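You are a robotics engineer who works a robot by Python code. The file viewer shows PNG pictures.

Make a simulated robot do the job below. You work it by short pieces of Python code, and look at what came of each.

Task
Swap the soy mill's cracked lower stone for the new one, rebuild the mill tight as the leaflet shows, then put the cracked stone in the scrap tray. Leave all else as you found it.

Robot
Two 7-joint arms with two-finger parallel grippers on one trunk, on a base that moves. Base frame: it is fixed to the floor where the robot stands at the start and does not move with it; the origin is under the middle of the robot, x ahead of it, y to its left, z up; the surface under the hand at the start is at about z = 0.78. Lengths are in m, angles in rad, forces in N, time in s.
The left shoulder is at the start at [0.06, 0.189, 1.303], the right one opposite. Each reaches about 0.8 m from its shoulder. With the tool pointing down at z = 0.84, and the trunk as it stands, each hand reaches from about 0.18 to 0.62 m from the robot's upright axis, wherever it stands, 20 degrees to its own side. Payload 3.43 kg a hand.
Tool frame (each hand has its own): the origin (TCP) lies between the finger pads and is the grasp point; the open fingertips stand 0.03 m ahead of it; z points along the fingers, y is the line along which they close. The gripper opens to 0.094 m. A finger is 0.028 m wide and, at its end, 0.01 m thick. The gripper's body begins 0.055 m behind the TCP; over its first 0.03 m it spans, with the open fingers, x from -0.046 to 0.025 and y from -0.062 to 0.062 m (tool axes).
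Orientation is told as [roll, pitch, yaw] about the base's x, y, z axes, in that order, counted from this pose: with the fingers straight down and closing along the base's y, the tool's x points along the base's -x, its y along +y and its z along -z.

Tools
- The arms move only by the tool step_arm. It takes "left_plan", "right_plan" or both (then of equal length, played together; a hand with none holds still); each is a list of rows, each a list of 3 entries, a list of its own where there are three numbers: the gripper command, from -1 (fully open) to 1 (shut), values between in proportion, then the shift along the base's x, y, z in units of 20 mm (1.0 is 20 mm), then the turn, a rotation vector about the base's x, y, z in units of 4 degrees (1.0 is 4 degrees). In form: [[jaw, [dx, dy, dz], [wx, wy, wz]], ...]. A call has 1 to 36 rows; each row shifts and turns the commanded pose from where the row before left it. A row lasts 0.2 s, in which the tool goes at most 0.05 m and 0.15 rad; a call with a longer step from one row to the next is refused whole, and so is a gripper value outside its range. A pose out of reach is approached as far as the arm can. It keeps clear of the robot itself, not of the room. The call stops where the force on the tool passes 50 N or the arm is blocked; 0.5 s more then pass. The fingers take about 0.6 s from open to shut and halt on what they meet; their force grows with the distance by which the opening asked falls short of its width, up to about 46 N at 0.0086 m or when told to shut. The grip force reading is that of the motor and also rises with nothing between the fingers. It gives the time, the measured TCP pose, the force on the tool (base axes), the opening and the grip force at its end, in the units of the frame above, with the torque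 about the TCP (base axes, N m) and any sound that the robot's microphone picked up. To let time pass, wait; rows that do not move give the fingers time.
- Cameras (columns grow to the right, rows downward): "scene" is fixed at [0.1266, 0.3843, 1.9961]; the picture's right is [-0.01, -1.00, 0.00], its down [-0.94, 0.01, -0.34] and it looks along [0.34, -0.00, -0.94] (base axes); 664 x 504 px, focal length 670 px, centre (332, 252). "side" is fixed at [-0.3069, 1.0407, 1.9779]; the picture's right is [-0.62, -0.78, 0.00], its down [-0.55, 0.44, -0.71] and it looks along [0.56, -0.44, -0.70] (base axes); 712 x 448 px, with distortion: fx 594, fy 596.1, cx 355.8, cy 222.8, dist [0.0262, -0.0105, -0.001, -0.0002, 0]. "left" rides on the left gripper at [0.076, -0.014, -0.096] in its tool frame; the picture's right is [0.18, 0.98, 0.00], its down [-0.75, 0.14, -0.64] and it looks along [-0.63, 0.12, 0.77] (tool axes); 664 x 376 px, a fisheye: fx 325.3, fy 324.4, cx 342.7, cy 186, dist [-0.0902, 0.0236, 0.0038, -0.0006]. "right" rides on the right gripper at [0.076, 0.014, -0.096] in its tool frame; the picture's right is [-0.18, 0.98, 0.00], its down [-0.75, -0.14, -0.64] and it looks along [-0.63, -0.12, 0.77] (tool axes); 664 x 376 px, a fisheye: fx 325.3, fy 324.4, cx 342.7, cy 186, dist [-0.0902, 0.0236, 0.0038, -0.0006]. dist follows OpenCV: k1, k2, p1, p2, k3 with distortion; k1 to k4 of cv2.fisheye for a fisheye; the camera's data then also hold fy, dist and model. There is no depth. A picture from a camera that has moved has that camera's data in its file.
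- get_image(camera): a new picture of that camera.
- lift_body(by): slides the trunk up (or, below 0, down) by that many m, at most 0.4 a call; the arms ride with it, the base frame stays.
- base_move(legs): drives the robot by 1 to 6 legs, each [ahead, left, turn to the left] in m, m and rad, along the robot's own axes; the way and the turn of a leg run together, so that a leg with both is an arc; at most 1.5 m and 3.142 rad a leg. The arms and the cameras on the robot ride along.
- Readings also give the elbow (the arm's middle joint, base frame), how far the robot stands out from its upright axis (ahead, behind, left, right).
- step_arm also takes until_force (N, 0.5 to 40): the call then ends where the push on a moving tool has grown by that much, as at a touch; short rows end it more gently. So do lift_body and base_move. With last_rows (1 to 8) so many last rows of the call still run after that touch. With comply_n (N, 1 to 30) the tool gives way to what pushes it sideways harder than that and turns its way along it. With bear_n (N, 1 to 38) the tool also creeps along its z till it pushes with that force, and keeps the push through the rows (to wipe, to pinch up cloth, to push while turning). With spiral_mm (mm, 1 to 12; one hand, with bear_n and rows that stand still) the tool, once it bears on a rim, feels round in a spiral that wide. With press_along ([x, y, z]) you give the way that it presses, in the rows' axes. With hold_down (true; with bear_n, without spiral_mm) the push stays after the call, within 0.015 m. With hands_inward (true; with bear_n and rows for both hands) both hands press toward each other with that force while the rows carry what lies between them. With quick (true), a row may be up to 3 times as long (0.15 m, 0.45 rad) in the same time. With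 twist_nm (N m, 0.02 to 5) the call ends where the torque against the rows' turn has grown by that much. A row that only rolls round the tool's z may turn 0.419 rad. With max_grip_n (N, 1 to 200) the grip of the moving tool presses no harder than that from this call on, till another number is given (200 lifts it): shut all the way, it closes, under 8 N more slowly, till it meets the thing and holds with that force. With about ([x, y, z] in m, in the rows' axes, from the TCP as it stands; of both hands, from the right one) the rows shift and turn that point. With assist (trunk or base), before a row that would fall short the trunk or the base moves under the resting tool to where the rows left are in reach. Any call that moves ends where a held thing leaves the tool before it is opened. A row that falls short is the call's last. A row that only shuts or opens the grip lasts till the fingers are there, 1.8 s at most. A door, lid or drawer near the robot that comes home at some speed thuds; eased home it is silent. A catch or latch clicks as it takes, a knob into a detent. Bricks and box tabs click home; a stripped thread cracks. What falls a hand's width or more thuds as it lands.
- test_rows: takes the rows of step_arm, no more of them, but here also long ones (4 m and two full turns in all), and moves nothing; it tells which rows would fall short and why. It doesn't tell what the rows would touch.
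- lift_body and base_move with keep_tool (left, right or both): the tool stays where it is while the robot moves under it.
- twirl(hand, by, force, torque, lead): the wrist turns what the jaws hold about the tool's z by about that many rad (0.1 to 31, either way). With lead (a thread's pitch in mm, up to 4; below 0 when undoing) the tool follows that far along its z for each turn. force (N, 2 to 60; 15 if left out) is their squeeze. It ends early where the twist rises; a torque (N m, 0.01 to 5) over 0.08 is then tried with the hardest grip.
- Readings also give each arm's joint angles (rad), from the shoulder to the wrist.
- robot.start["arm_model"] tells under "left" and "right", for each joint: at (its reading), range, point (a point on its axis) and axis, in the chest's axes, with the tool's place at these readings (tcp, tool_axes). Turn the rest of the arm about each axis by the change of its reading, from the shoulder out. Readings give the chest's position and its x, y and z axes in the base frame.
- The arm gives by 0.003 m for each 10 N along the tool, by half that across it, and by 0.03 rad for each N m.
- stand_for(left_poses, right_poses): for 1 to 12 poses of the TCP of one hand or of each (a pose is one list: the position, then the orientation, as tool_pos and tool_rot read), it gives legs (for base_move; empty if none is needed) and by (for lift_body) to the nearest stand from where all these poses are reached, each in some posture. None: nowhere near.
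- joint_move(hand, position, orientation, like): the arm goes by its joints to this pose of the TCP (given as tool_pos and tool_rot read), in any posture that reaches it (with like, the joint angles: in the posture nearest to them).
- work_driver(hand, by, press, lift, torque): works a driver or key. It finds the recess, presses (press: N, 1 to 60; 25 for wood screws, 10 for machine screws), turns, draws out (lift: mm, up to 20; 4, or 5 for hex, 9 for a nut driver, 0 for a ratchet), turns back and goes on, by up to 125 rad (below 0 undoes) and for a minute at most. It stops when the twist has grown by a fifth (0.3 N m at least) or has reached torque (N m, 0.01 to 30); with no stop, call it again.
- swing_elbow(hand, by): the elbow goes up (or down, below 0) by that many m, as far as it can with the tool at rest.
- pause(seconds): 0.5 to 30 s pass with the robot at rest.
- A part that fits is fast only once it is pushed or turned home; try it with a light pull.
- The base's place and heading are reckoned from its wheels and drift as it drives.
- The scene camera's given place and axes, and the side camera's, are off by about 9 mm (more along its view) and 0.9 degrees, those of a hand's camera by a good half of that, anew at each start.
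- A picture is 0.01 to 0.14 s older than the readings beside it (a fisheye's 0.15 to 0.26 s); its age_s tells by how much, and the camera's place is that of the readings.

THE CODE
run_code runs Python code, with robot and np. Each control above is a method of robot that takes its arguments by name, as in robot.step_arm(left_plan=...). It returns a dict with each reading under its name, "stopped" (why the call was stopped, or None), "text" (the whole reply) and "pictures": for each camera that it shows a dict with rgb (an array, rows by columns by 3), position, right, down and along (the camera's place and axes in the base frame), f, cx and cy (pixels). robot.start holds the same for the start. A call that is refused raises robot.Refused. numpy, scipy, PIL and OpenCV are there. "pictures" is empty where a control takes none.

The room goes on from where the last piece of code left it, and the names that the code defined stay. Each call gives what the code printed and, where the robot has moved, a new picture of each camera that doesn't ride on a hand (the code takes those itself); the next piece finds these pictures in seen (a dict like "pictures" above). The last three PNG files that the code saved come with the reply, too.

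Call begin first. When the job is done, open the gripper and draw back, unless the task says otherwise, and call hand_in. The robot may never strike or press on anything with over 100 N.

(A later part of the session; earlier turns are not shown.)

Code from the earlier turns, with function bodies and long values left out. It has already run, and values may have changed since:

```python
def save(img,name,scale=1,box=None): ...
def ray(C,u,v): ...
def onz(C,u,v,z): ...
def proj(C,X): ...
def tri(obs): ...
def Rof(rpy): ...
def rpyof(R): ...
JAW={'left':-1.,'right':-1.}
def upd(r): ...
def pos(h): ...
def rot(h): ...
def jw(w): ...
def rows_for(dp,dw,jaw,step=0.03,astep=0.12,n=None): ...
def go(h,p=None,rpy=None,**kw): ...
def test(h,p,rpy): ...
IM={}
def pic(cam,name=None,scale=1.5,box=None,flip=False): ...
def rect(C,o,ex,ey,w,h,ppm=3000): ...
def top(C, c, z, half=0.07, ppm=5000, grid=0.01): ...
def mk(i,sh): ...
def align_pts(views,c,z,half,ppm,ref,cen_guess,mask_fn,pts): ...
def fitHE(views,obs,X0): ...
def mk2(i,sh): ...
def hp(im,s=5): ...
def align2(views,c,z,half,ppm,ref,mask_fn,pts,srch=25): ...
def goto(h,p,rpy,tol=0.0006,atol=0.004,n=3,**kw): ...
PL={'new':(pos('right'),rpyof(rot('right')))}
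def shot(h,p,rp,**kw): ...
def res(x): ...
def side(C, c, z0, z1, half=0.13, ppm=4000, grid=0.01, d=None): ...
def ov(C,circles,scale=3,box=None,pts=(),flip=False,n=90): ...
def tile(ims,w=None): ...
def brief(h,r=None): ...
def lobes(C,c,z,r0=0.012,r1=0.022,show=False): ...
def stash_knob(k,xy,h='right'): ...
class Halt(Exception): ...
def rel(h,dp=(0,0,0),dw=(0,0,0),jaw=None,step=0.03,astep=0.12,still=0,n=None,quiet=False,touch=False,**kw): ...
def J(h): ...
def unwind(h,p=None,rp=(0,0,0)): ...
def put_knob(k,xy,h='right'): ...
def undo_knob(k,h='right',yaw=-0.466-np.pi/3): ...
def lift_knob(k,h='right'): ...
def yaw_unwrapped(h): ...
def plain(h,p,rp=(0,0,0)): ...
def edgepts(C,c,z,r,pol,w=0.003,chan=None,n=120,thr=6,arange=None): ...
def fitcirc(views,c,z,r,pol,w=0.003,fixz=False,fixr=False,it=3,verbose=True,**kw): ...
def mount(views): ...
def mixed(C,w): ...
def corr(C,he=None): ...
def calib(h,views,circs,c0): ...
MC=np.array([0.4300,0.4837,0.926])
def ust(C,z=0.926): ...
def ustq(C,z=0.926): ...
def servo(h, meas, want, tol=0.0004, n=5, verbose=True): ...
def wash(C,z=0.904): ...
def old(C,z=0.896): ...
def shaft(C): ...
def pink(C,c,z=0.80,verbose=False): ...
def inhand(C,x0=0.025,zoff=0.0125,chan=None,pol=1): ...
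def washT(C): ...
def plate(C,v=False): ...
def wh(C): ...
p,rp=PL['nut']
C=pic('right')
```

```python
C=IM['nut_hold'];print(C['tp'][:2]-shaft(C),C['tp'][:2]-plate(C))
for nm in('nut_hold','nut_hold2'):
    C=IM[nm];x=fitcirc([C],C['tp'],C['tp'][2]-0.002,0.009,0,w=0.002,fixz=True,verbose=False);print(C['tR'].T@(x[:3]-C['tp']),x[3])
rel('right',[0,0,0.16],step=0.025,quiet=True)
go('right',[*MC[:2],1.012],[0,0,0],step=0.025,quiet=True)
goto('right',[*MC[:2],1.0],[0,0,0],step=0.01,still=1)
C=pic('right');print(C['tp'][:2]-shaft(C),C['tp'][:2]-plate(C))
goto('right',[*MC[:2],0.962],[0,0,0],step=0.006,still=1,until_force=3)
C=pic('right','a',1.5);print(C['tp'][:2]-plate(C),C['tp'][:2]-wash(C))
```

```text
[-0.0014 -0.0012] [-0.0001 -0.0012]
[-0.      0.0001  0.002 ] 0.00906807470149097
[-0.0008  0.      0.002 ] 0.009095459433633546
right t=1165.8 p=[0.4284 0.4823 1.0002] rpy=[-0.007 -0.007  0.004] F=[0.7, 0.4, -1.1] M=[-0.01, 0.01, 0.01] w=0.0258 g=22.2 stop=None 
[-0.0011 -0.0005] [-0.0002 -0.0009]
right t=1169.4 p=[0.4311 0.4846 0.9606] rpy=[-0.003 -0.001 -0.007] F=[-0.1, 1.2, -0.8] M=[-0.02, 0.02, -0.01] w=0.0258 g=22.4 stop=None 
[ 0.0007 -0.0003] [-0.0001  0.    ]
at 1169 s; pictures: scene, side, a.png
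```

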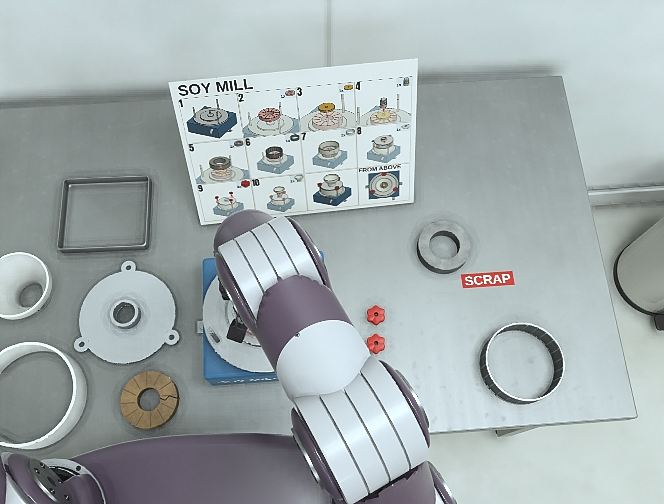

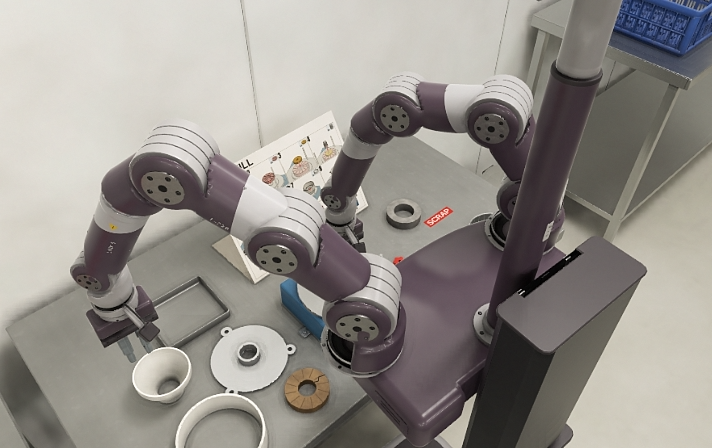

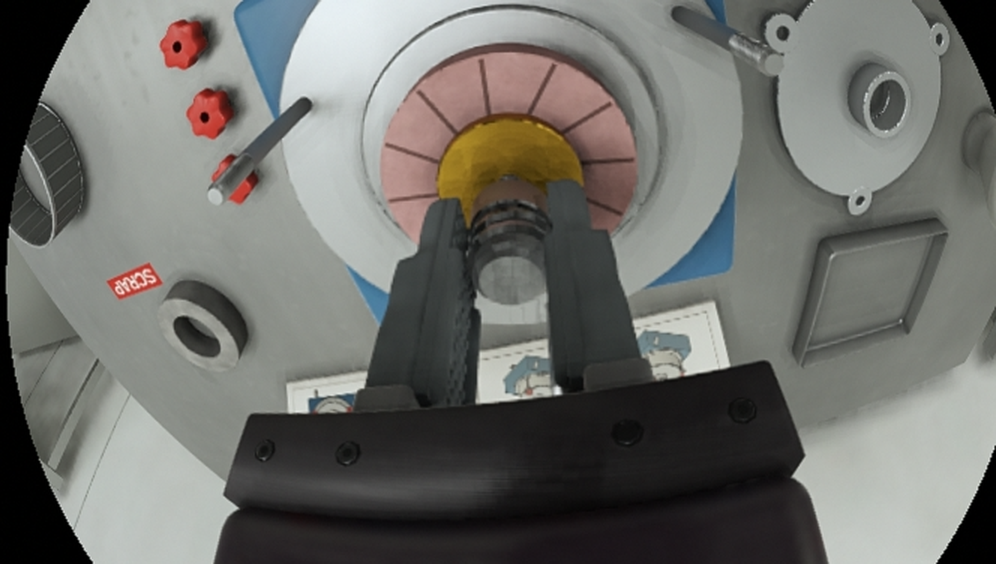

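```python
rel('right',[-0.0007,-0.0003,0],still=2)
r=rel('right',[0,0,-0.02],step=0.001,until_force=3,touch=True)
C=pic('right','a',1.5);print(C['tp'][:2]-plate(C),C['tp'][:2]-wash(C))
```

```text
right t=1170.1 p=[0.4302 0.4834 0.9618] rpy=[ 0.    -0.001 -0.005] F=[-0.4, -0.3, -1.0] M=[0.03, -0.02, 0.01] w=0.0258 g=22.5 stop=None 
right t=1171.9 p=[0.4311 0.483  0.9583] rpy=[ 0.006  0.002 -0.004] F=[-0.5, 0.5, 0.3] M=[0.01, -0.01, -0.01] w=0.0258 g=22.5 stop=stopped in row 6 (right hand): FORCE 
[ 0.0001 -0.0003] [-0.0009  0.    ]
at 1172 s; pictures: scene, side, a.png
```

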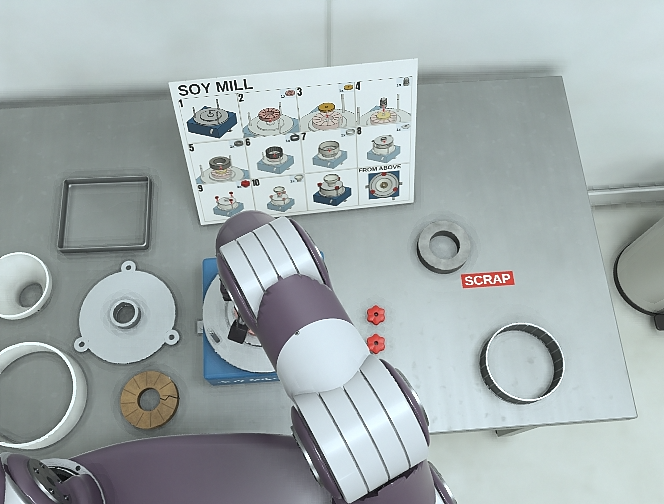

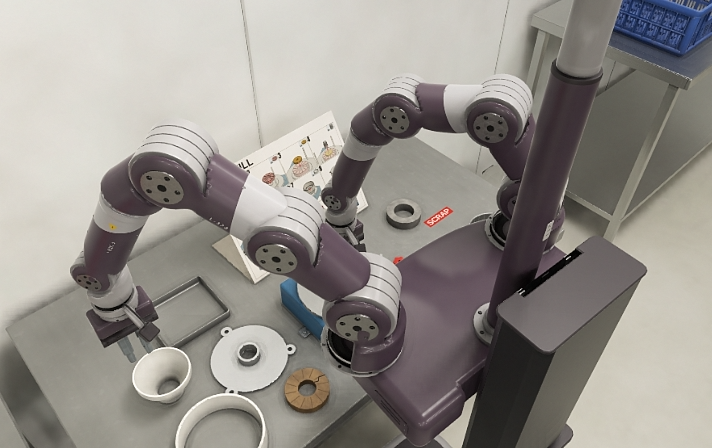

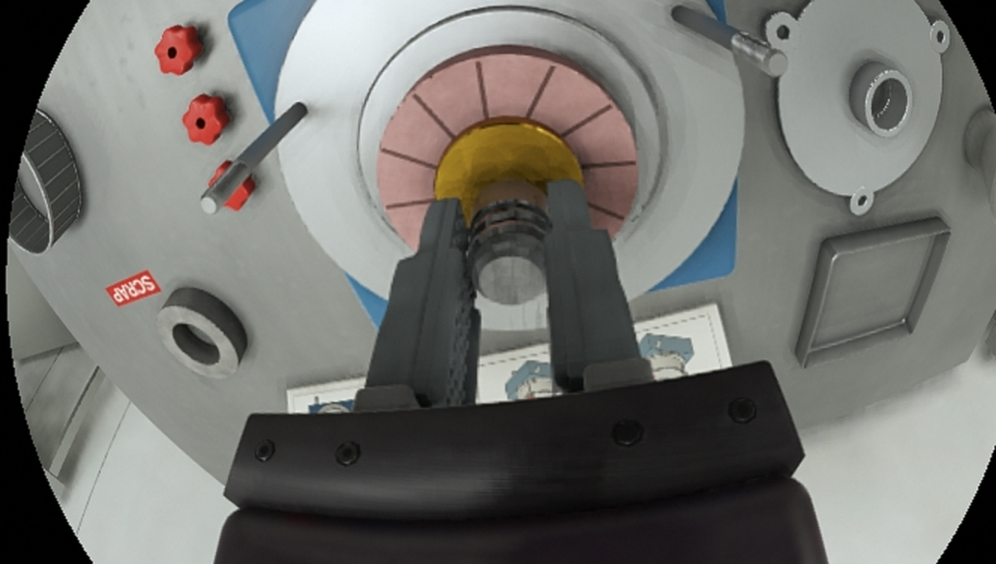

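```python
r=upd(robot.step_arm(right_plan=[[1,[0,0,0],[0,0,0]]]*5,bear_n=5,spiral_mm=2.5));brief('right')
C=pic('right','a',1.5);print(C['tp'][:2]-plate(C),C['tp'][:2]-wash(C))
```

```text
right t=1177.3 p=[0.4277 0.4824 0.9504] rpy=[-0.001 -0.008 -0.008] F=[0.2, 0.1, -0.4] M=[0.04, -0.05, 0.01] w=0.0258 g=22.3 stop=stopped in row 5 (right hand): it sank and bears again, or is held from two sides; the commanded pose is now the measured one the right tool went since the first touch: [-0.0021, -0.0004, -0.008]
[-0.0022 -0.0005] [-0.0036 -0.    ]
at 1177 s; pictures: scene, side, a.png
```

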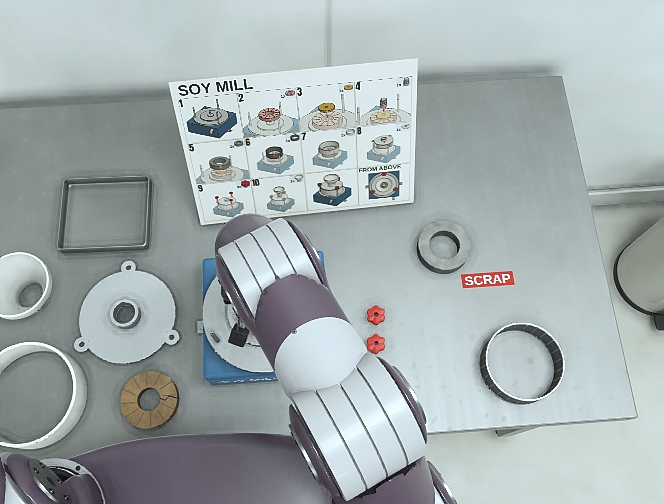

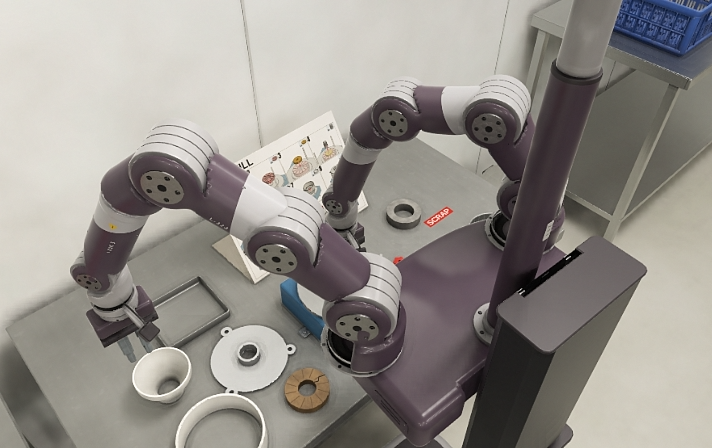

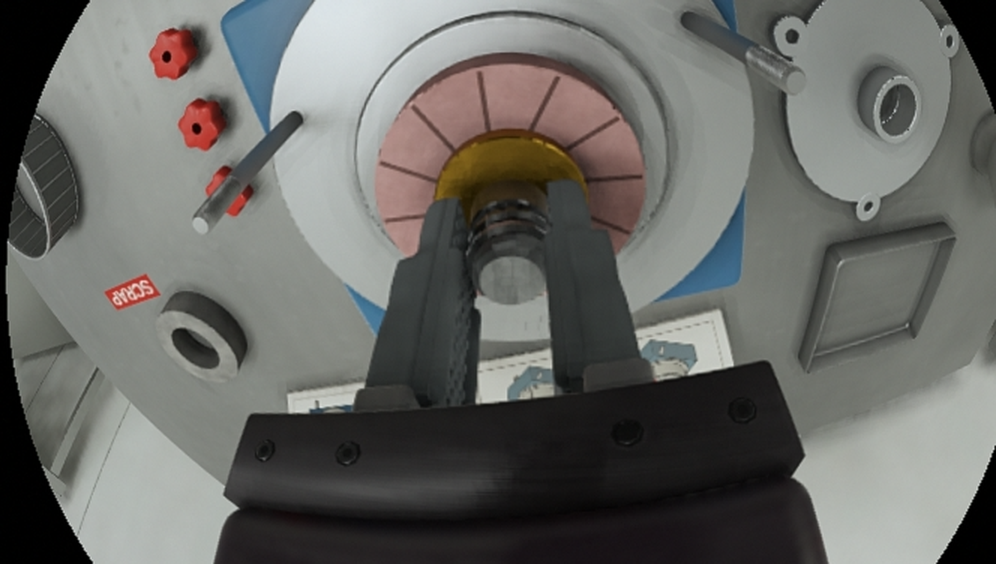

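```python
rel('right',jaw=jw(0.041),still=3)
goto('right',[0.4297,0.4835,0.948],[0,0,0],still=1)
rel('right',dw=[0,0,2.4],astep=0.14)
goto('right',[0.4297,0.4835,0.948],[0,0,2.4],still=1)
r=upd(robot.twirl(hand='right',by=14,force=15,lead=1.25));brief('right');print(J('right'))
C=pic('right','a',1.5)
```

```text
right t=1178.2 p=[0.4277 0.4824 0.9507] rpy=[-0.002 -0.006 -0.008] F=[-0.1, -0.5, 0.5] M=[-0.01, 0.04, 0.03] w=0.0408 g=0.0 stop=None 
right t=1180.5 p=[0.43   0.4844 0.9497] rpy=[ 0.003 -0.001  0.002] F=[0.3, 0.0, -0.2] M=[0.01, 0.0, -0.01] w=0.0408 g=0.0 stop=None 
right t=1184.6 p=[0.4298 0.4844 0.9496] rpy=[ 0.004 -0.003  2.407] F=[-0.1, -0.6, 0.4] M=[0.03, 0.0, -0.03] w=0.0408 g=0.0 stop=None 
right t=1187.2 p=[0.4296 0.4839 0.9489] rpy=[-0.001 -0.001  2.399] F=[-1.3, -0.3, -0.4] M=[-0.01, 0.01, -0.04] w=0.0408 g=0.0 stop=None 
right t=1234.4 p=[0.43   0.4819 0.9464] rpy=[0.002 0.003 0.953] F=[0.9, -0.4, 0.0] M=[-0.02, 0.01, 0.02] w=0.0414 g=0.0 stop=None fingers rolled: 13.998 | strokes: 6
[-0.49   0.688  0.808  1.372  0.007  0.278 -0.468]
at 1234 s; pictures: scene, side, a.png
```

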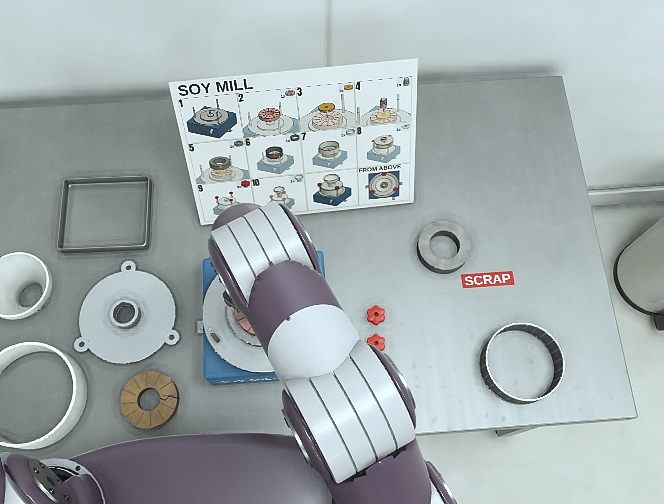

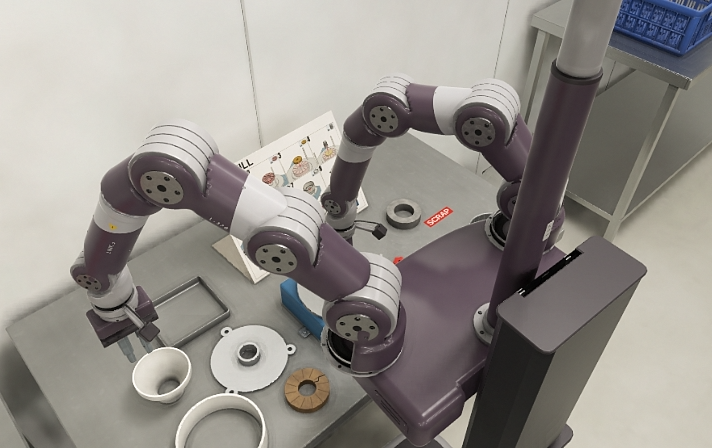

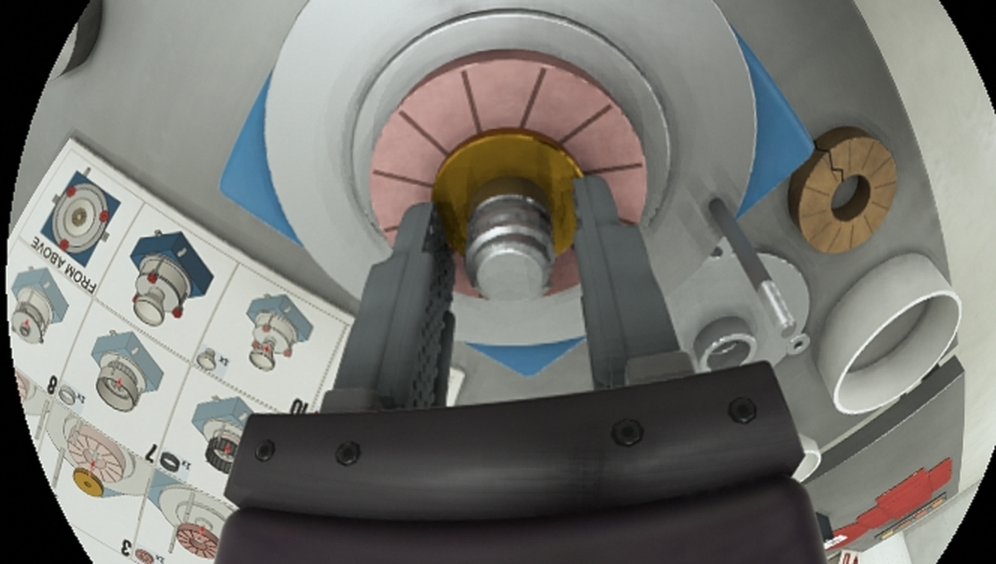

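```python
JAW['right']=jw(0.041)
goto('right',[0.4297,0.4835,0.9455],[0,0,2.4],still=1)
r=upd(robot.twirl(hand='right',by=14,force=15,lead=1.25));brief('right');print(J('right'))
C=pic('right','a',1.5)
```

```text
right t=1239.3 p=[0.4303 0.4837 0.9443] rpy=[ 0.    -0.001  2.402] F=[-0.5, -0.4, -0.9] M=[0.0, 0.01, -0.03] w=0.0414 g=0.0 stop=None 
right t=1280.1 p=[0.4308 0.4832 0.9443] rpy=[0.001 0.003 1.888] F=[-0.4, -0.3, -0.1] M=[0.01, -0.02, 0.01] w=0.041 g=0.1 stop=it turns too hard, or the strokes slip, at about 0.45 N m fingers rolled: 6.772 | strokes: 6 | stopped: it turns too hard, or the strokes slip, at about 0.45 N m
[-0.492  0.731  0.728  1.435 -0.009  0.248 -1.388]
at 1280 s; pictures: scene, side, a.png
```

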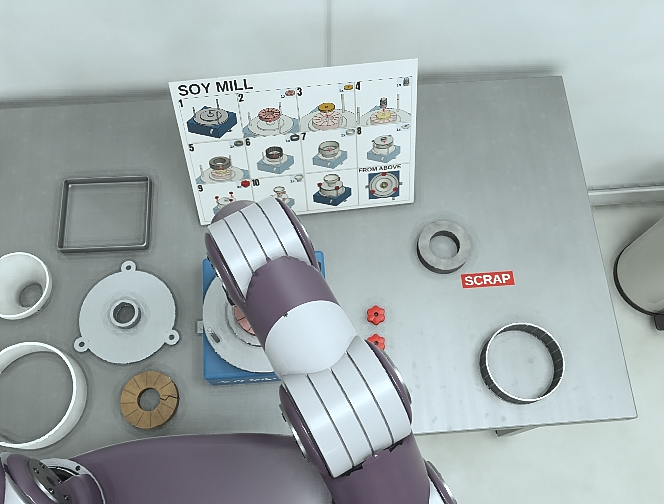

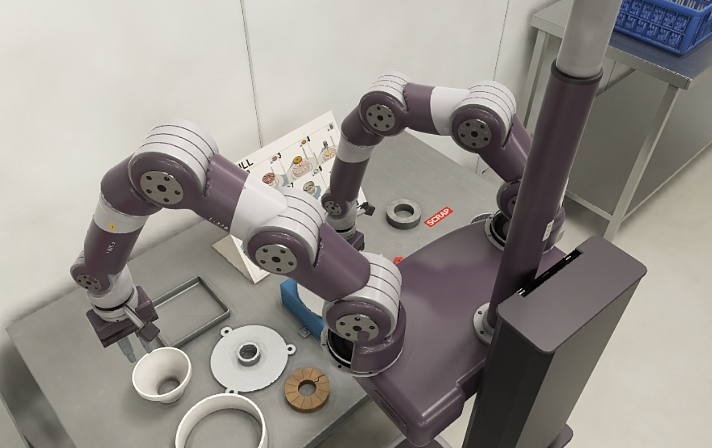

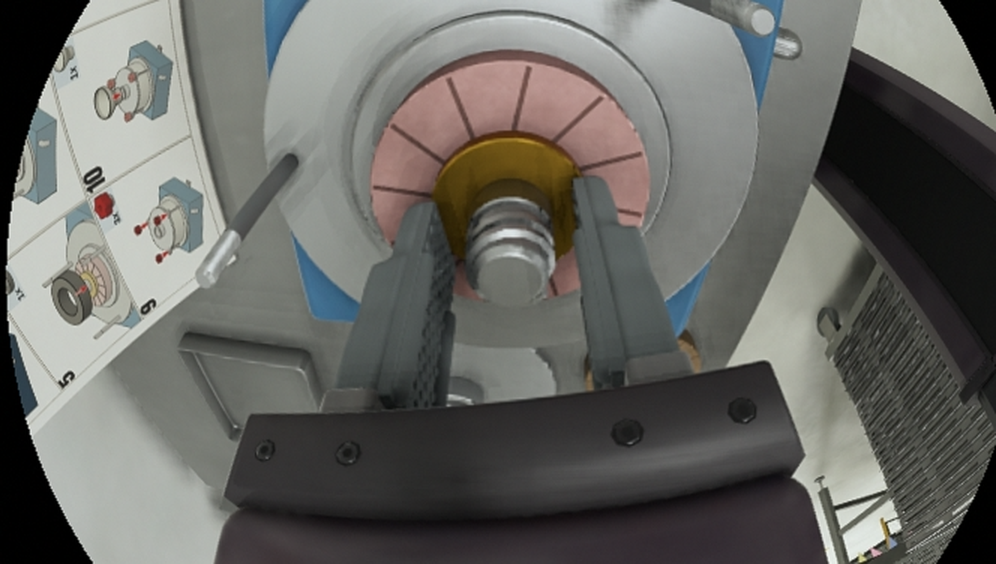

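```python
JAW['right']=jw(0.041)
goto('right',[0.4298,0.4836,0.9425],[0,0,0.3],still=1)
rel('right',jaw=1,still=3,max_grip_n=200)
for i in range(16):
    r=rel('right',dw=[0,0,-0.025],still=2)
    if r['right_moment'][2]>0.62: break
pic('right','a',1.5);
```

```text
right t=1285.2 p=[0.4317 0.4825 0.9422] rpy=[-0.006  0.005  0.297] F=[0.6, -0.1, -0.1] M=[0.03, 0.01, 0.0] w=0.041 g=0.0 stop=None 
right t=1286.4 p=[0.4303 0.4832 0.9432] rpy=[-0.003  0.005  0.305] F=[-2.8, 6.6, -0.7] M=[0.15, -0.16, -0.02] w=0.0264 g=45.8 stop=None 
right t=1287.1 p=[0.4303 0.4832 0.9432] rpy=[-0.004  0.007  0.293] F=[-2.9, 3.8, -0.1] M=[0.11, -0.07, 0.34] w=0.0264 g=45.9 stop=None 
right t=1288.1 p=[0.4303 0.4832 0.9432] rpy=[-0.003  0.008  0.269] F=[-2.1, 3.2, -0.7] M=[0.04, -0.02, 0.39] w=0.0264 g=46.0 stop=None 
right t=1288.9 p=[0.4303 0.4832 0.9432] rpy=[-0.002  0.006  0.243] F=[-1.4, 4.4, -0.5] M=[0.07, 0.02, 0.37] w=0.0264 g=45.8 stop=None 
right t=1289.5 p=[0.4303 0.4832 0.9432] rpy=[-0.001  0.004  0.216] F=[-3.0, 4.5, -0.3] M=[0.13, 0.23, 0.46] w=0.0264 g=46.2 stop=None 
right t=1290.2 p=[0.4304 0.4832 0.9432] rpy=[-0.001  0.007  0.193] F=[-2.8, 3.8, 0.0] M=[0.13, -0.05, 0.34] w=0.0264 g=45.8 stop=None 
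right t=1290.9 p=[0.4303 0.4831 0.9431] rpy=[0.    0.004 0.167] F=[-3.2, 3.4, 0.0] M=[0.05, 0.01, 0.42] w=0.0264 g=45.9 stop=None 
right t=1291.6 p=[0.4304 0.4831 0.9431] rpy=[-0.003  0.006  0.147] F=[-3.6, 4.2, -0.6] M=[0.0, 0.0, 0.39] w=0.0264 g=46.2 stop=None 
right t=1292.3 p=[0.4304 0.4831 0.9432] rpy=[0.001 0.    0.116] F=[-2.6, 3.6, -0.5] M=[0.13, 0.12, 0.4] w=0.0264 g=45.6 stop=None 
right t=1293.0 p=[0.4306 0.4831 0.9432] rpy=[0.    0.004 0.094] F=[-3.2, 4.2, 0.1] M=[0.0, 0.02, 0.41] w=0.0264 g=45.9 stop=None 
right t=1293.7 p=[0.4307 0.4831 0.9432] rpy=[0.    0.005 0.072] F=[-2.8, 4.1, -0.2] M=[0.1, -0.03, 0.37] w=0.0264 g=46.0 stop=None 
right t=1294.4 p=[0.4312 0.4833 0.9428] rpy=[-0.001  0.004  0.04 ] F=[-2.9, 4.6, 0.1] M=[0.06, 0.06, 0.4] w=0.0264 g=46.0 stop=None 
right t=1295.1 p=[0.4311 0.4833 0.9428] rpy=[0.    0.004 0.016] F=[-0.6, 2.5, -0.7] M=[-0.05, -0.02, 0.34] w=0.0263 g=45.8 stop=None 
right t=1295.8 p=[0.4313 0.4832 0.9428] rpy=[ 0.     0.007 -0.005] F=[-2.9, 3.9, -0.5] M=[0.13, 0.03, 0.42] w=0.0263 g=46.0 stop=None 
right t=1296.5 p=[0.4311 0.4832 0.9428] rpy=[-0.001 -0.002 -0.029] F=[-0.1, 5.1, 0.8] M=[0.09, -0.06, 0.38] w=0.0263 g=46.3 stop=None 
right t=1297.2 p=[0.431  0.4832 0.9428] rpy=[ 0.     0.    -0.058] F=[-3.0, 5.1, 1.0] M=[0.1, 0.01, 0.4] w=0.0263 g=45.9 stop=None 
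right t=1297.9 p=[0.4312 0.4831 0.9428] rpy=[-0.001  0.002 -0.081] F=[-1.8, 4.5, 0.6] M=[0.0, 0.09, 0.36] w=0.026 g=46.6 stop=None
at 1298 s; pictures: scene, side, a.png
```

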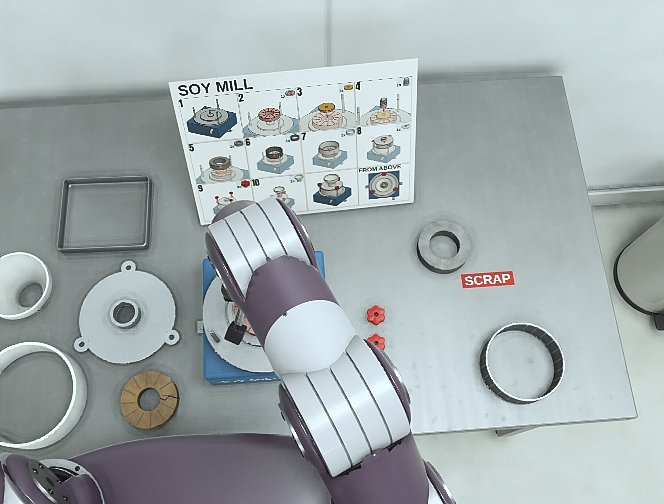

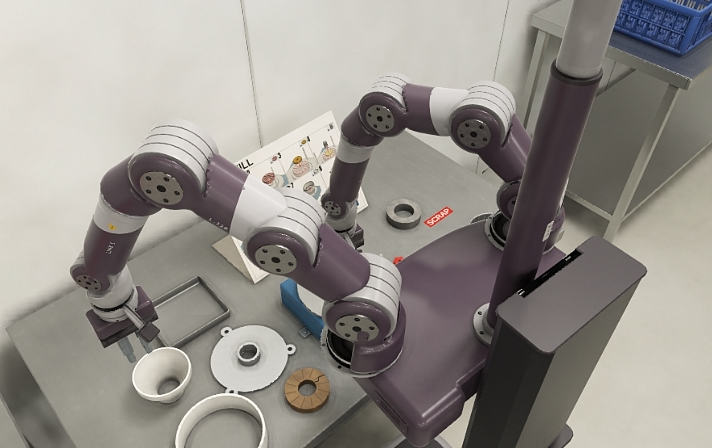

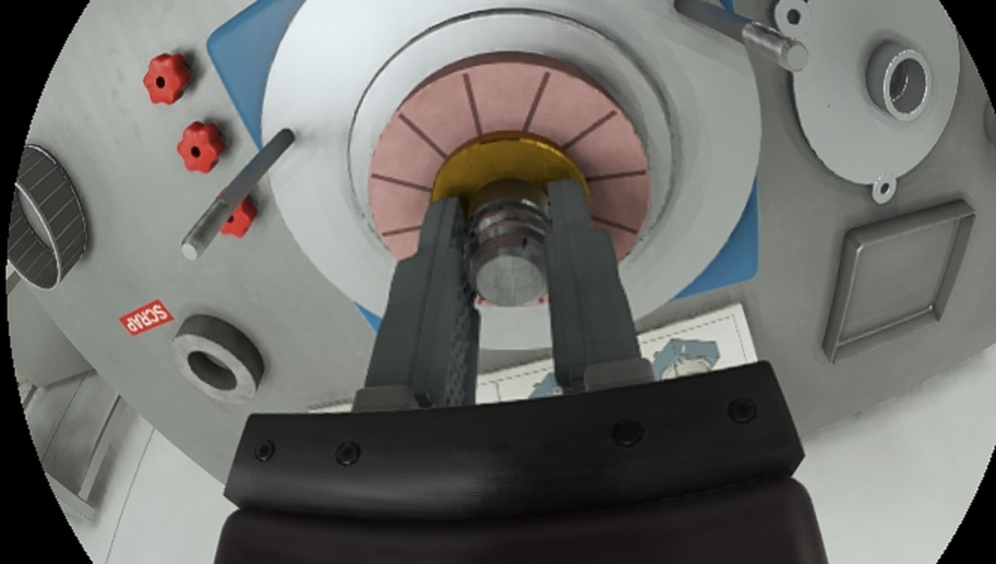

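```python
IM['nut_t1']=IM['a']
rel('right',jaw=jw(0.041),still=3)
rel('right',[0,0,0.05],step=0.01,quiet=True,jaw=jw(0.041))
JAW['right']=-1
A=shot('right',[0.43,0.47,1.01],[0,0,0]);B=shot('right',[0.43,0.46,1.01],[0,0,1.57])
IM['nA2']=A;IM['nB2']=B
for vs in([IM['nA'],IM['nB']],[A,B]):
    fitcirc(vs,MC,0.942,0.009,-1,w=0.002);fitcirc(vs,MC,0.904,0.027,-1,chan=[0.5,0.5,-1])
save(tile([top(corr(C),MC,0.94,0.03,8000,0) for C in(IM['nA'],IM['nB'],A,B)],2),'a.png')
```

```text
right t=1300.0 p=[0.4312 0.4832 0.943 ] rpy=[-0.003  0.004 -0.083] F=[-1.3, -0.7, 0.6] M=[0.0, -0.01, 0.0] w=0.0409 g=0.1 stop=None 
circle [0.4309 0.4836 0.9427 0.0104] n [115, 115] mad 0.43
circle [0.4299 0.4835 0.9053 0.027 ] n [98, 95] mad 0.21
circle [0.4314 0.4837 0.9402 0.01  ] n [116, 102] mad 0.44
circle [0.4305 0.4841 0.9013 0.0274] n [100, 96] mad 0.44
at 1306 s; pictures: scene, side, a.png
```

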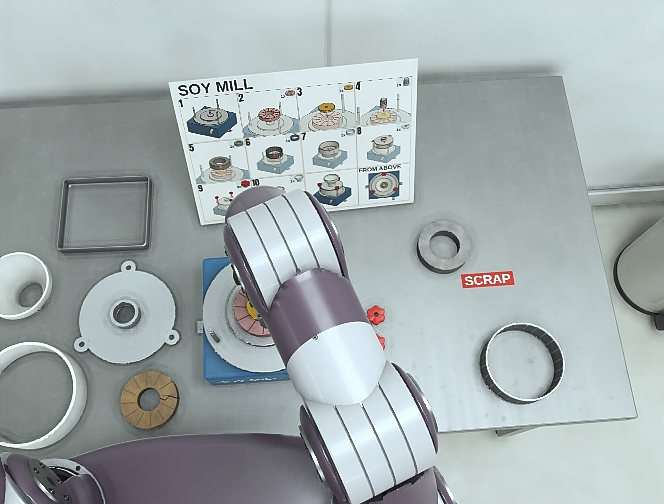

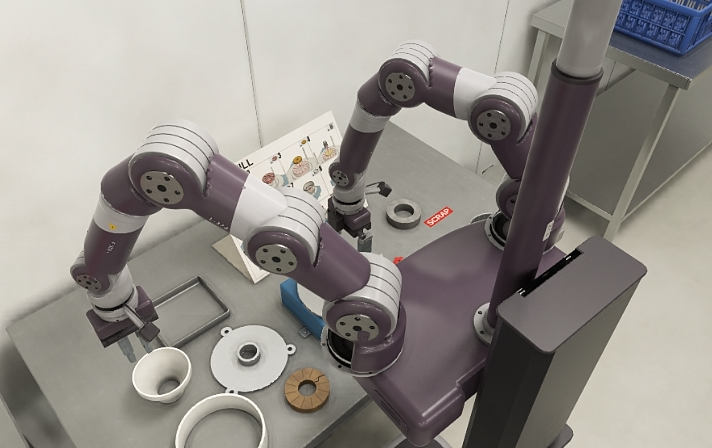

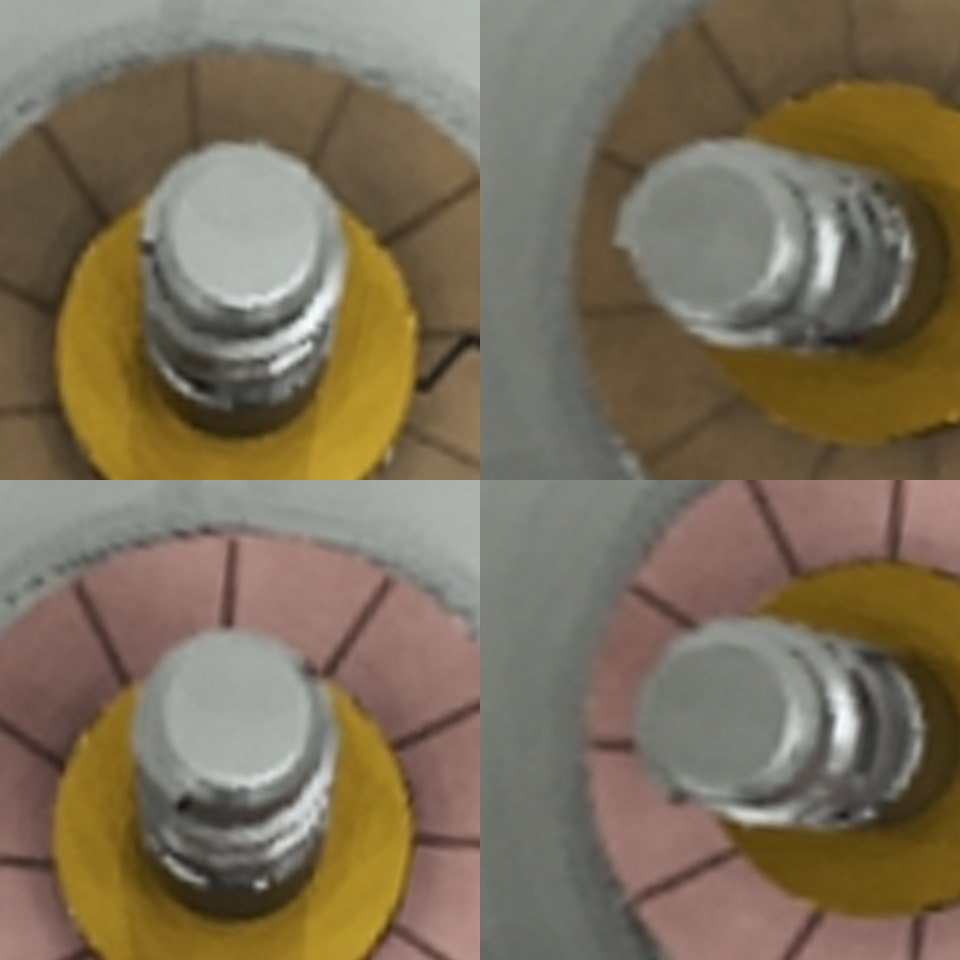

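```python
go('right',[0.4298,0.4836,1.0],[0,0,0],quiet=True,jaw=jw(0.041))
goto('right',[0.4298,0.4836,0.975],[0,0,-0.5],still=1,quiet=True)
goto('right',[0.4298,0.4836,0.939],[0,0,-0.5],step=0.004,until_force=4,still=1)
rel('right',jaw=1,still=3,max_grip_n=200)
T=[pic('right')]
for i in range(10):
    r=rel('right',dw=[0,0,-0.03],still=2)
    if i%3==2: T.append(pic('right'))
    if r['right_moment'][2]>0.62: break
T.append(pic('right'))
save(tile([np.clip(top(corr(C),C['tp'],0.94,0.022,9000,0)*1.4,0,255) for C in T]),'a.png')
```

```text
right t=1316.2 p=[0.4302 0.4835 0.9379] rpy=[-0.001  0.002 -0.502] F=[-0.1, 0.2, 0.5] M=[0.01, 0.0, 0.01] w=0.0408 g=0.1 stop=None 
right t=1317.4 p=[0.4301 0.4837 0.9382] rpy=[-0.001  0.001 -0.502] F=[0.9, 1.2, -0.8] M=[0.05, -0.22, 0.02] w=0.0264 g=45.8 stop=None 
right t=1318.1 p=[0.4301 0.4837 0.9382] rpy=[ 0.001  0.003 -0.518] F=[0.3, -1.0, 0.4] M=[0.1, -0.31, 0.4] w=0.0264 g=45.6 stop=None 
right t=1318.8 p=[0.4301 0.4837 0.9382] rpy=[ 0.001  0.002 -0.547] F=[1.3, 1.0, 0.9] M=[0.06, 0.11, 0.49] w=0.0264 g=45.7 stop=None 
right t=1319.5 p=[0.4301 0.4837 0.9382] rpy=[-0.001  0.001 -0.58 ] F=[1.4, 1.1, -0.5] M=[-0.08, 0.29, 0.48] w=0.0264 g=45.8 stop=None 
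right t=1320.2 p=[0.4301 0.4838 0.9382] rpy=[ 0.001  0.002 -0.605] F=[-0.1, -0.7, 0.5] M=[0.12, -0.34, 0.46] w=0.0264 g=45.7 stop=None 
right t=1320.9 p=[0.4301 0.4838 0.9382] rpy=[ 0.001  0.002 -0.637] F=[1.2, -1.1, 0.6] M=[0.17, -0.24, 0.43] w=0.0264 g=45.7 stop=None 
right t=1321.6 p=[0.4301 0.4838 0.9382] rpy=[-0.001  0.001 -0.669] F=[0.3, 0.4, 0.3] M=[-0.13, 0.25, 0.46] w=0.0264 g=46.6 stop=None 
right t=1322.5 p=[0.4301 0.4838 0.9382] rpy=[ 0.001  0.003 -0.695] F=[0.8, 0.1, 1.9] M=[-0.08, 0.16, 0.45] w=0.0264 g=45.9 stop=None 
right t=1323.3 p=[0.4301 0.4838 0.9382] rpy=[ 0.     0.002 -0.726] F=[1.7, -0.3, 0.8] M=[-0.11, 0.03, 0.4] w=0.0264 g=46.5 stop=None 
right t=1323.9 p=[0.4301 0.4838 0.9382] rpy=[ 0.     0.002 -0.755] F=[0.3, 0.9, 3.6] M=[-0.09, 0.19, 0.54] w=0.0264 g=46.5 stop=None 
right t=1324.6 p=[0.4301 0.4839 0.9382] rpy=[-0.002  0.002 -0.785] F=[-0.1, -0.1, 2.3] M=[0.04, -0.06, 0.48] w=0.0265 g=46.0 stop=None
at 1325 s; pictures: scene, side, a.png
```

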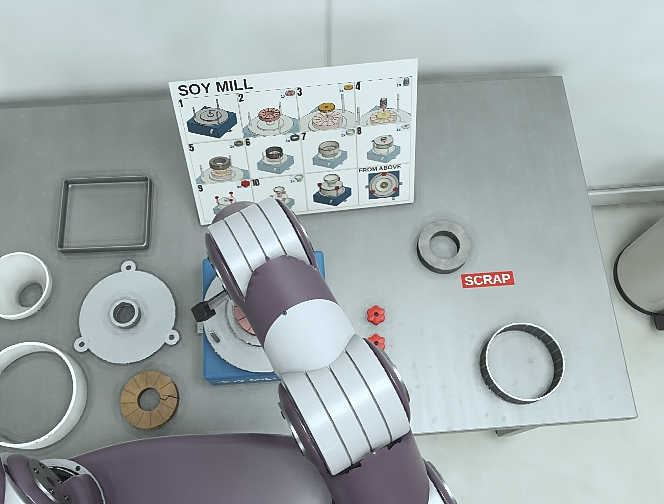

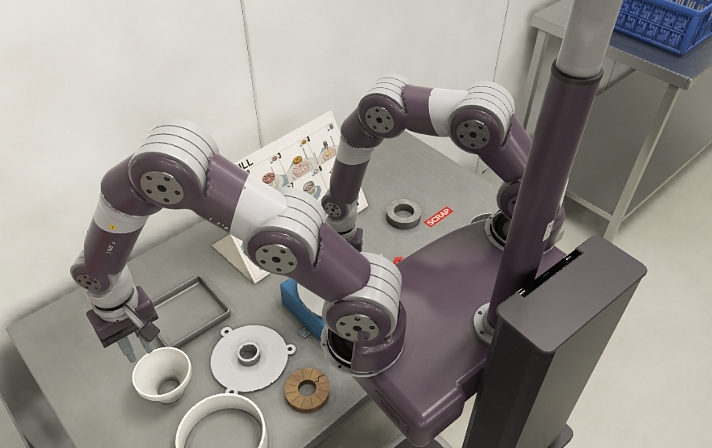

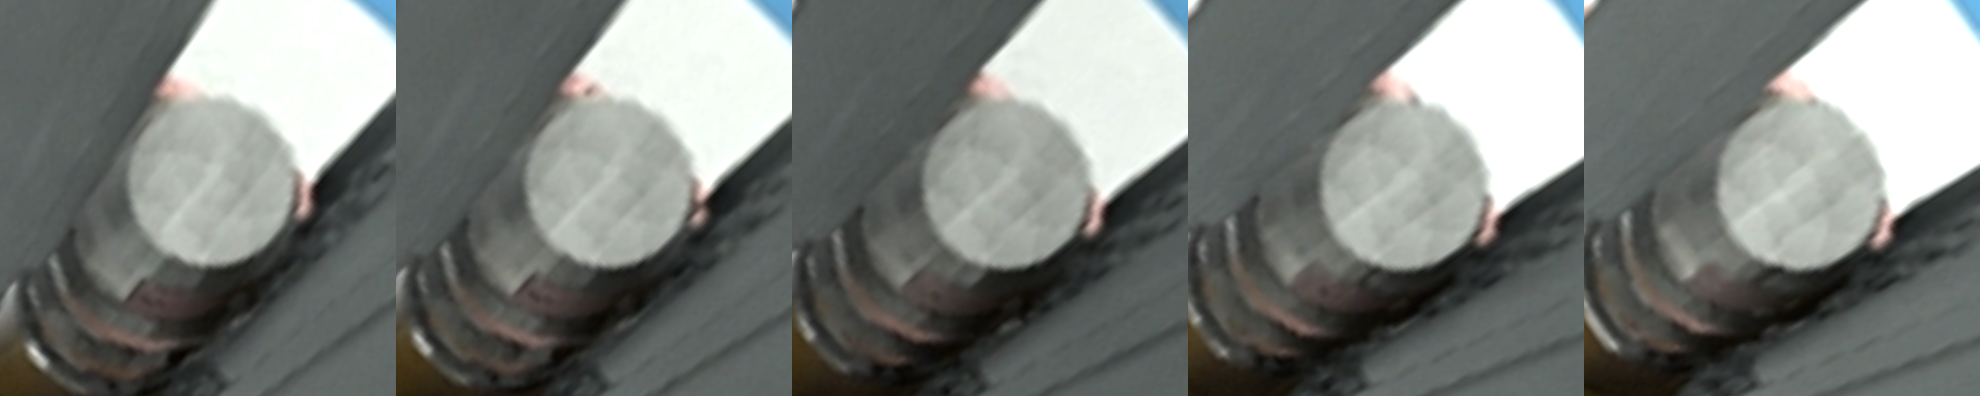

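```python
rel('right',jaw=jw(0.041),still=3)
rel('right',[0,0,0.05],step=0.01,quiet=True)
JAW['right']=-1
A=shot('right',[0.43,0.47,1.01],[0,0,0]);B=shot('right',[0.43,0.46,1.01],[0,0,1.57])
IM['nA3']=A;IM['nB3']=B
save(tile([top(corr(C),MC,0.938,0.03,8000,0) for C in(IM['nA'],IM['nA2'],A,IM['nB'],IM['nB2'],B)],3),'a.png')
go('right',[0.42,0.36,1.02],[0,0,1.35],quiet=True)
C=shot('right',[0.415,0.35,0.945],[0,-0.75,1.35]);IM['s4']=C;brief('right');print(J('right'))
save(side(corr(C),MC,0.86,0.96,0.07,8000),'b.png')
```

```text
right t=1325.8 p=[0.431  0.4823 0.9374] rpy=[-0.002  0.003 -0.804] F=[0.9, -0.1, -0.1] M=[0.0, -0.02, 0.01] w=0.0414 g=0.0 stop=None 
right t=1336.1 p=[0.4153 0.3481 0.9469] rpy=[ 0.005 -0.753  1.349] F=[-0.6, -0.5, 0.2] M=[-0.02, 0.03, 0.0] w=0.094 g=0.0 stop=None 
[ 0.335  0.445  1.484  1.002  1.244  0.801 -2.843]
at 1336 s; pictures: scene, side, a.png, b.png
```

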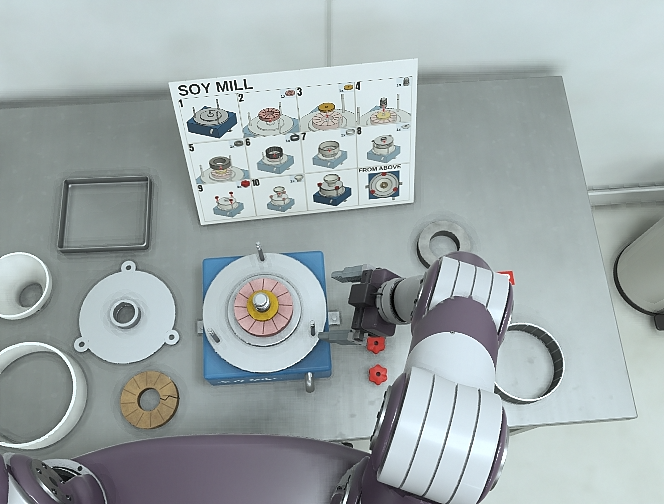

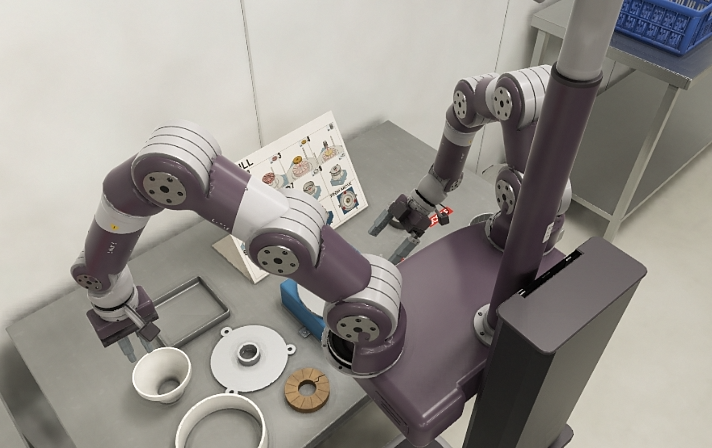

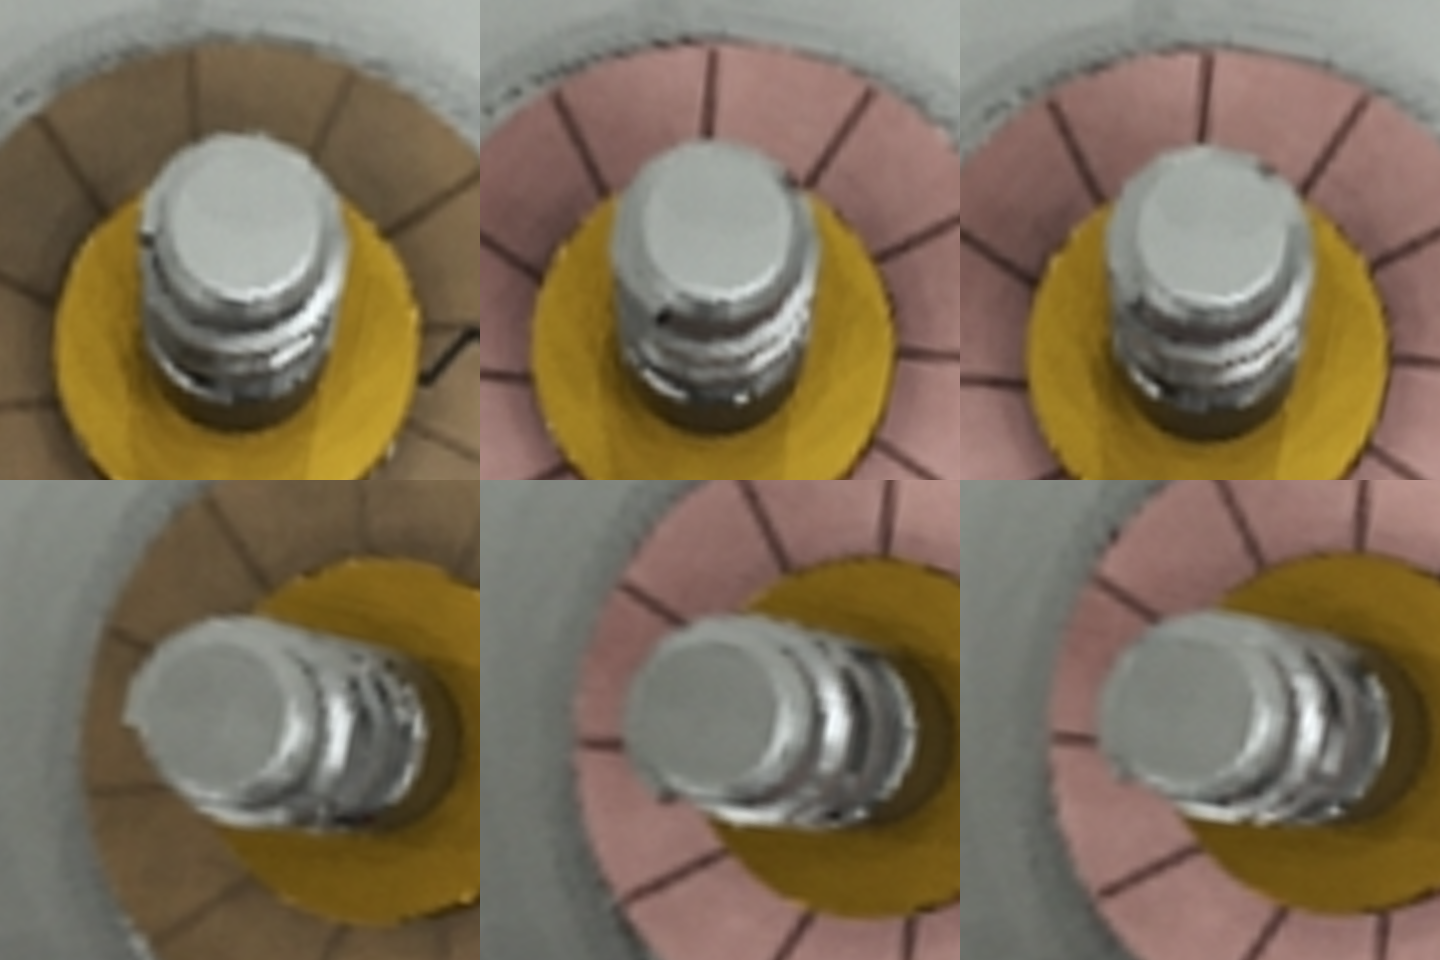

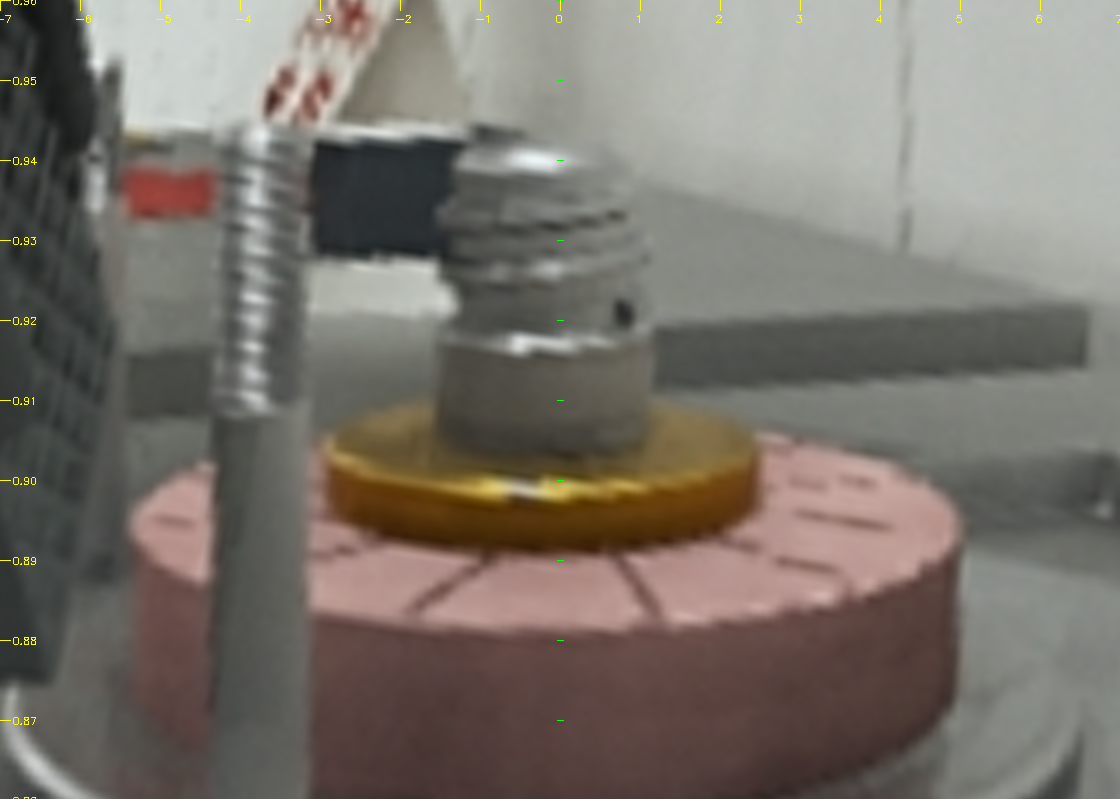

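```python
go('right',[0.43,0.33,1.03],[0,0,0],quiet=True,step=0.012,astep=0.08);print(J('right'))
if abs(J('right')[4])>0.3: plain('right',[0.43,0.33,1.04])
go('right',[0.4298,0.4836,1.0],[0,0,0],quiet=True,jaw=jw(0.041))
goto('right',[0.4298,0.4836,0.975],[0,0,-0.8],still=1,quiet=True)
goto('right',[0.4298,0.4836,0.941],[0,0,-0.8],step=0.004,until_force=4,still=1)
rel('right',jaw=1,still=3,max_grip_n=200)
def turn(h,d,n,lim=None,low=None):
    out=[]
    for i in range(n):
        r=rel(h,dw=[0,0,d],still=2,quiet=True)
        out.append((r[h+'_tool_rot'][2],r[h+'_moment'][2],r[h+'_force'][2],r[h+'_grip_width']))
        ex=[l for l in r['text'].split('\n') if 'sound' in l or 'heard' in l]
        if ex: print(ex)
        if lim and abs(r[h+'_moment'][2])>lim: break
        if low and len(out)>3 and max(abs(o[1]) for o in out[-2:])<low: break
    for o in out: print(o)
turn('right',0.06,22,low=0.08)
```

```text
[-0.066  0.932 -0.234  2.309 -0.012  0.138  0.08 ]
right t=1349.4 p=[0.4308 0.4813 0.9403] rpy=[-0.001  0.006 -0.806] F=[-0.4, -0.9, 0.0] M=[0.02, -0.03, 0.02] w=0.0407 g=0.0 stop=None 
right t=1350.6 p=[0.4309 0.4815 0.9405] rpy=[ 0.005  0.    -0.802] F=[1.0, 1.5, 0.2] M=[0.04, -0.2, 0.01] w=0.0264 g=45.6 stop=None 
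(-0.754, -0.34, -0.3, 0.0263)
(-0.689, -0.24, 0.2, 0.0261)
(-0.63, -0.2, -0.7, 0.0258)
(-0.577, -0.39, 1.1, 0.0258)
(-0.518, -0.41, -0.7, 0.0257)
(-0.46, -0.45, -0.5, 0.0257)
(-0.397, -0.51, 0.2, 0.0257)
(-0.337, -0.39, 0.1, 0.0257)
(-0.275, -0.3, -0.1, 0.0257)
(-0.215, -0.38, 0.0, 0.0257)
(-0.151, -0.35, -0.3, 0.0257)
(-0.097, -0.37, -0.3, 0.0257)
(-0.032, -0.32, 0.4, 0.0257)
(0.025, -0.29, -0.4, 0.0257)
(0.091, -0.23, -0.3, 0.0257)
(0.147, -0.25, 0.3, 0.0257)
(0.214, -0.25, -0.7, 0.0257)
(0.268, -0.2, 0.5, 0.0257)
(0.331, -0.21, 0.1, 0.0257)
(0.39, -0.14, 1.1, 0.0257)
(0.454, -0.15, -0.2, 0.0257)
(0.513, -0.13, -0.1, 0.0257)
at 1366 s; pictures: scene, side
```

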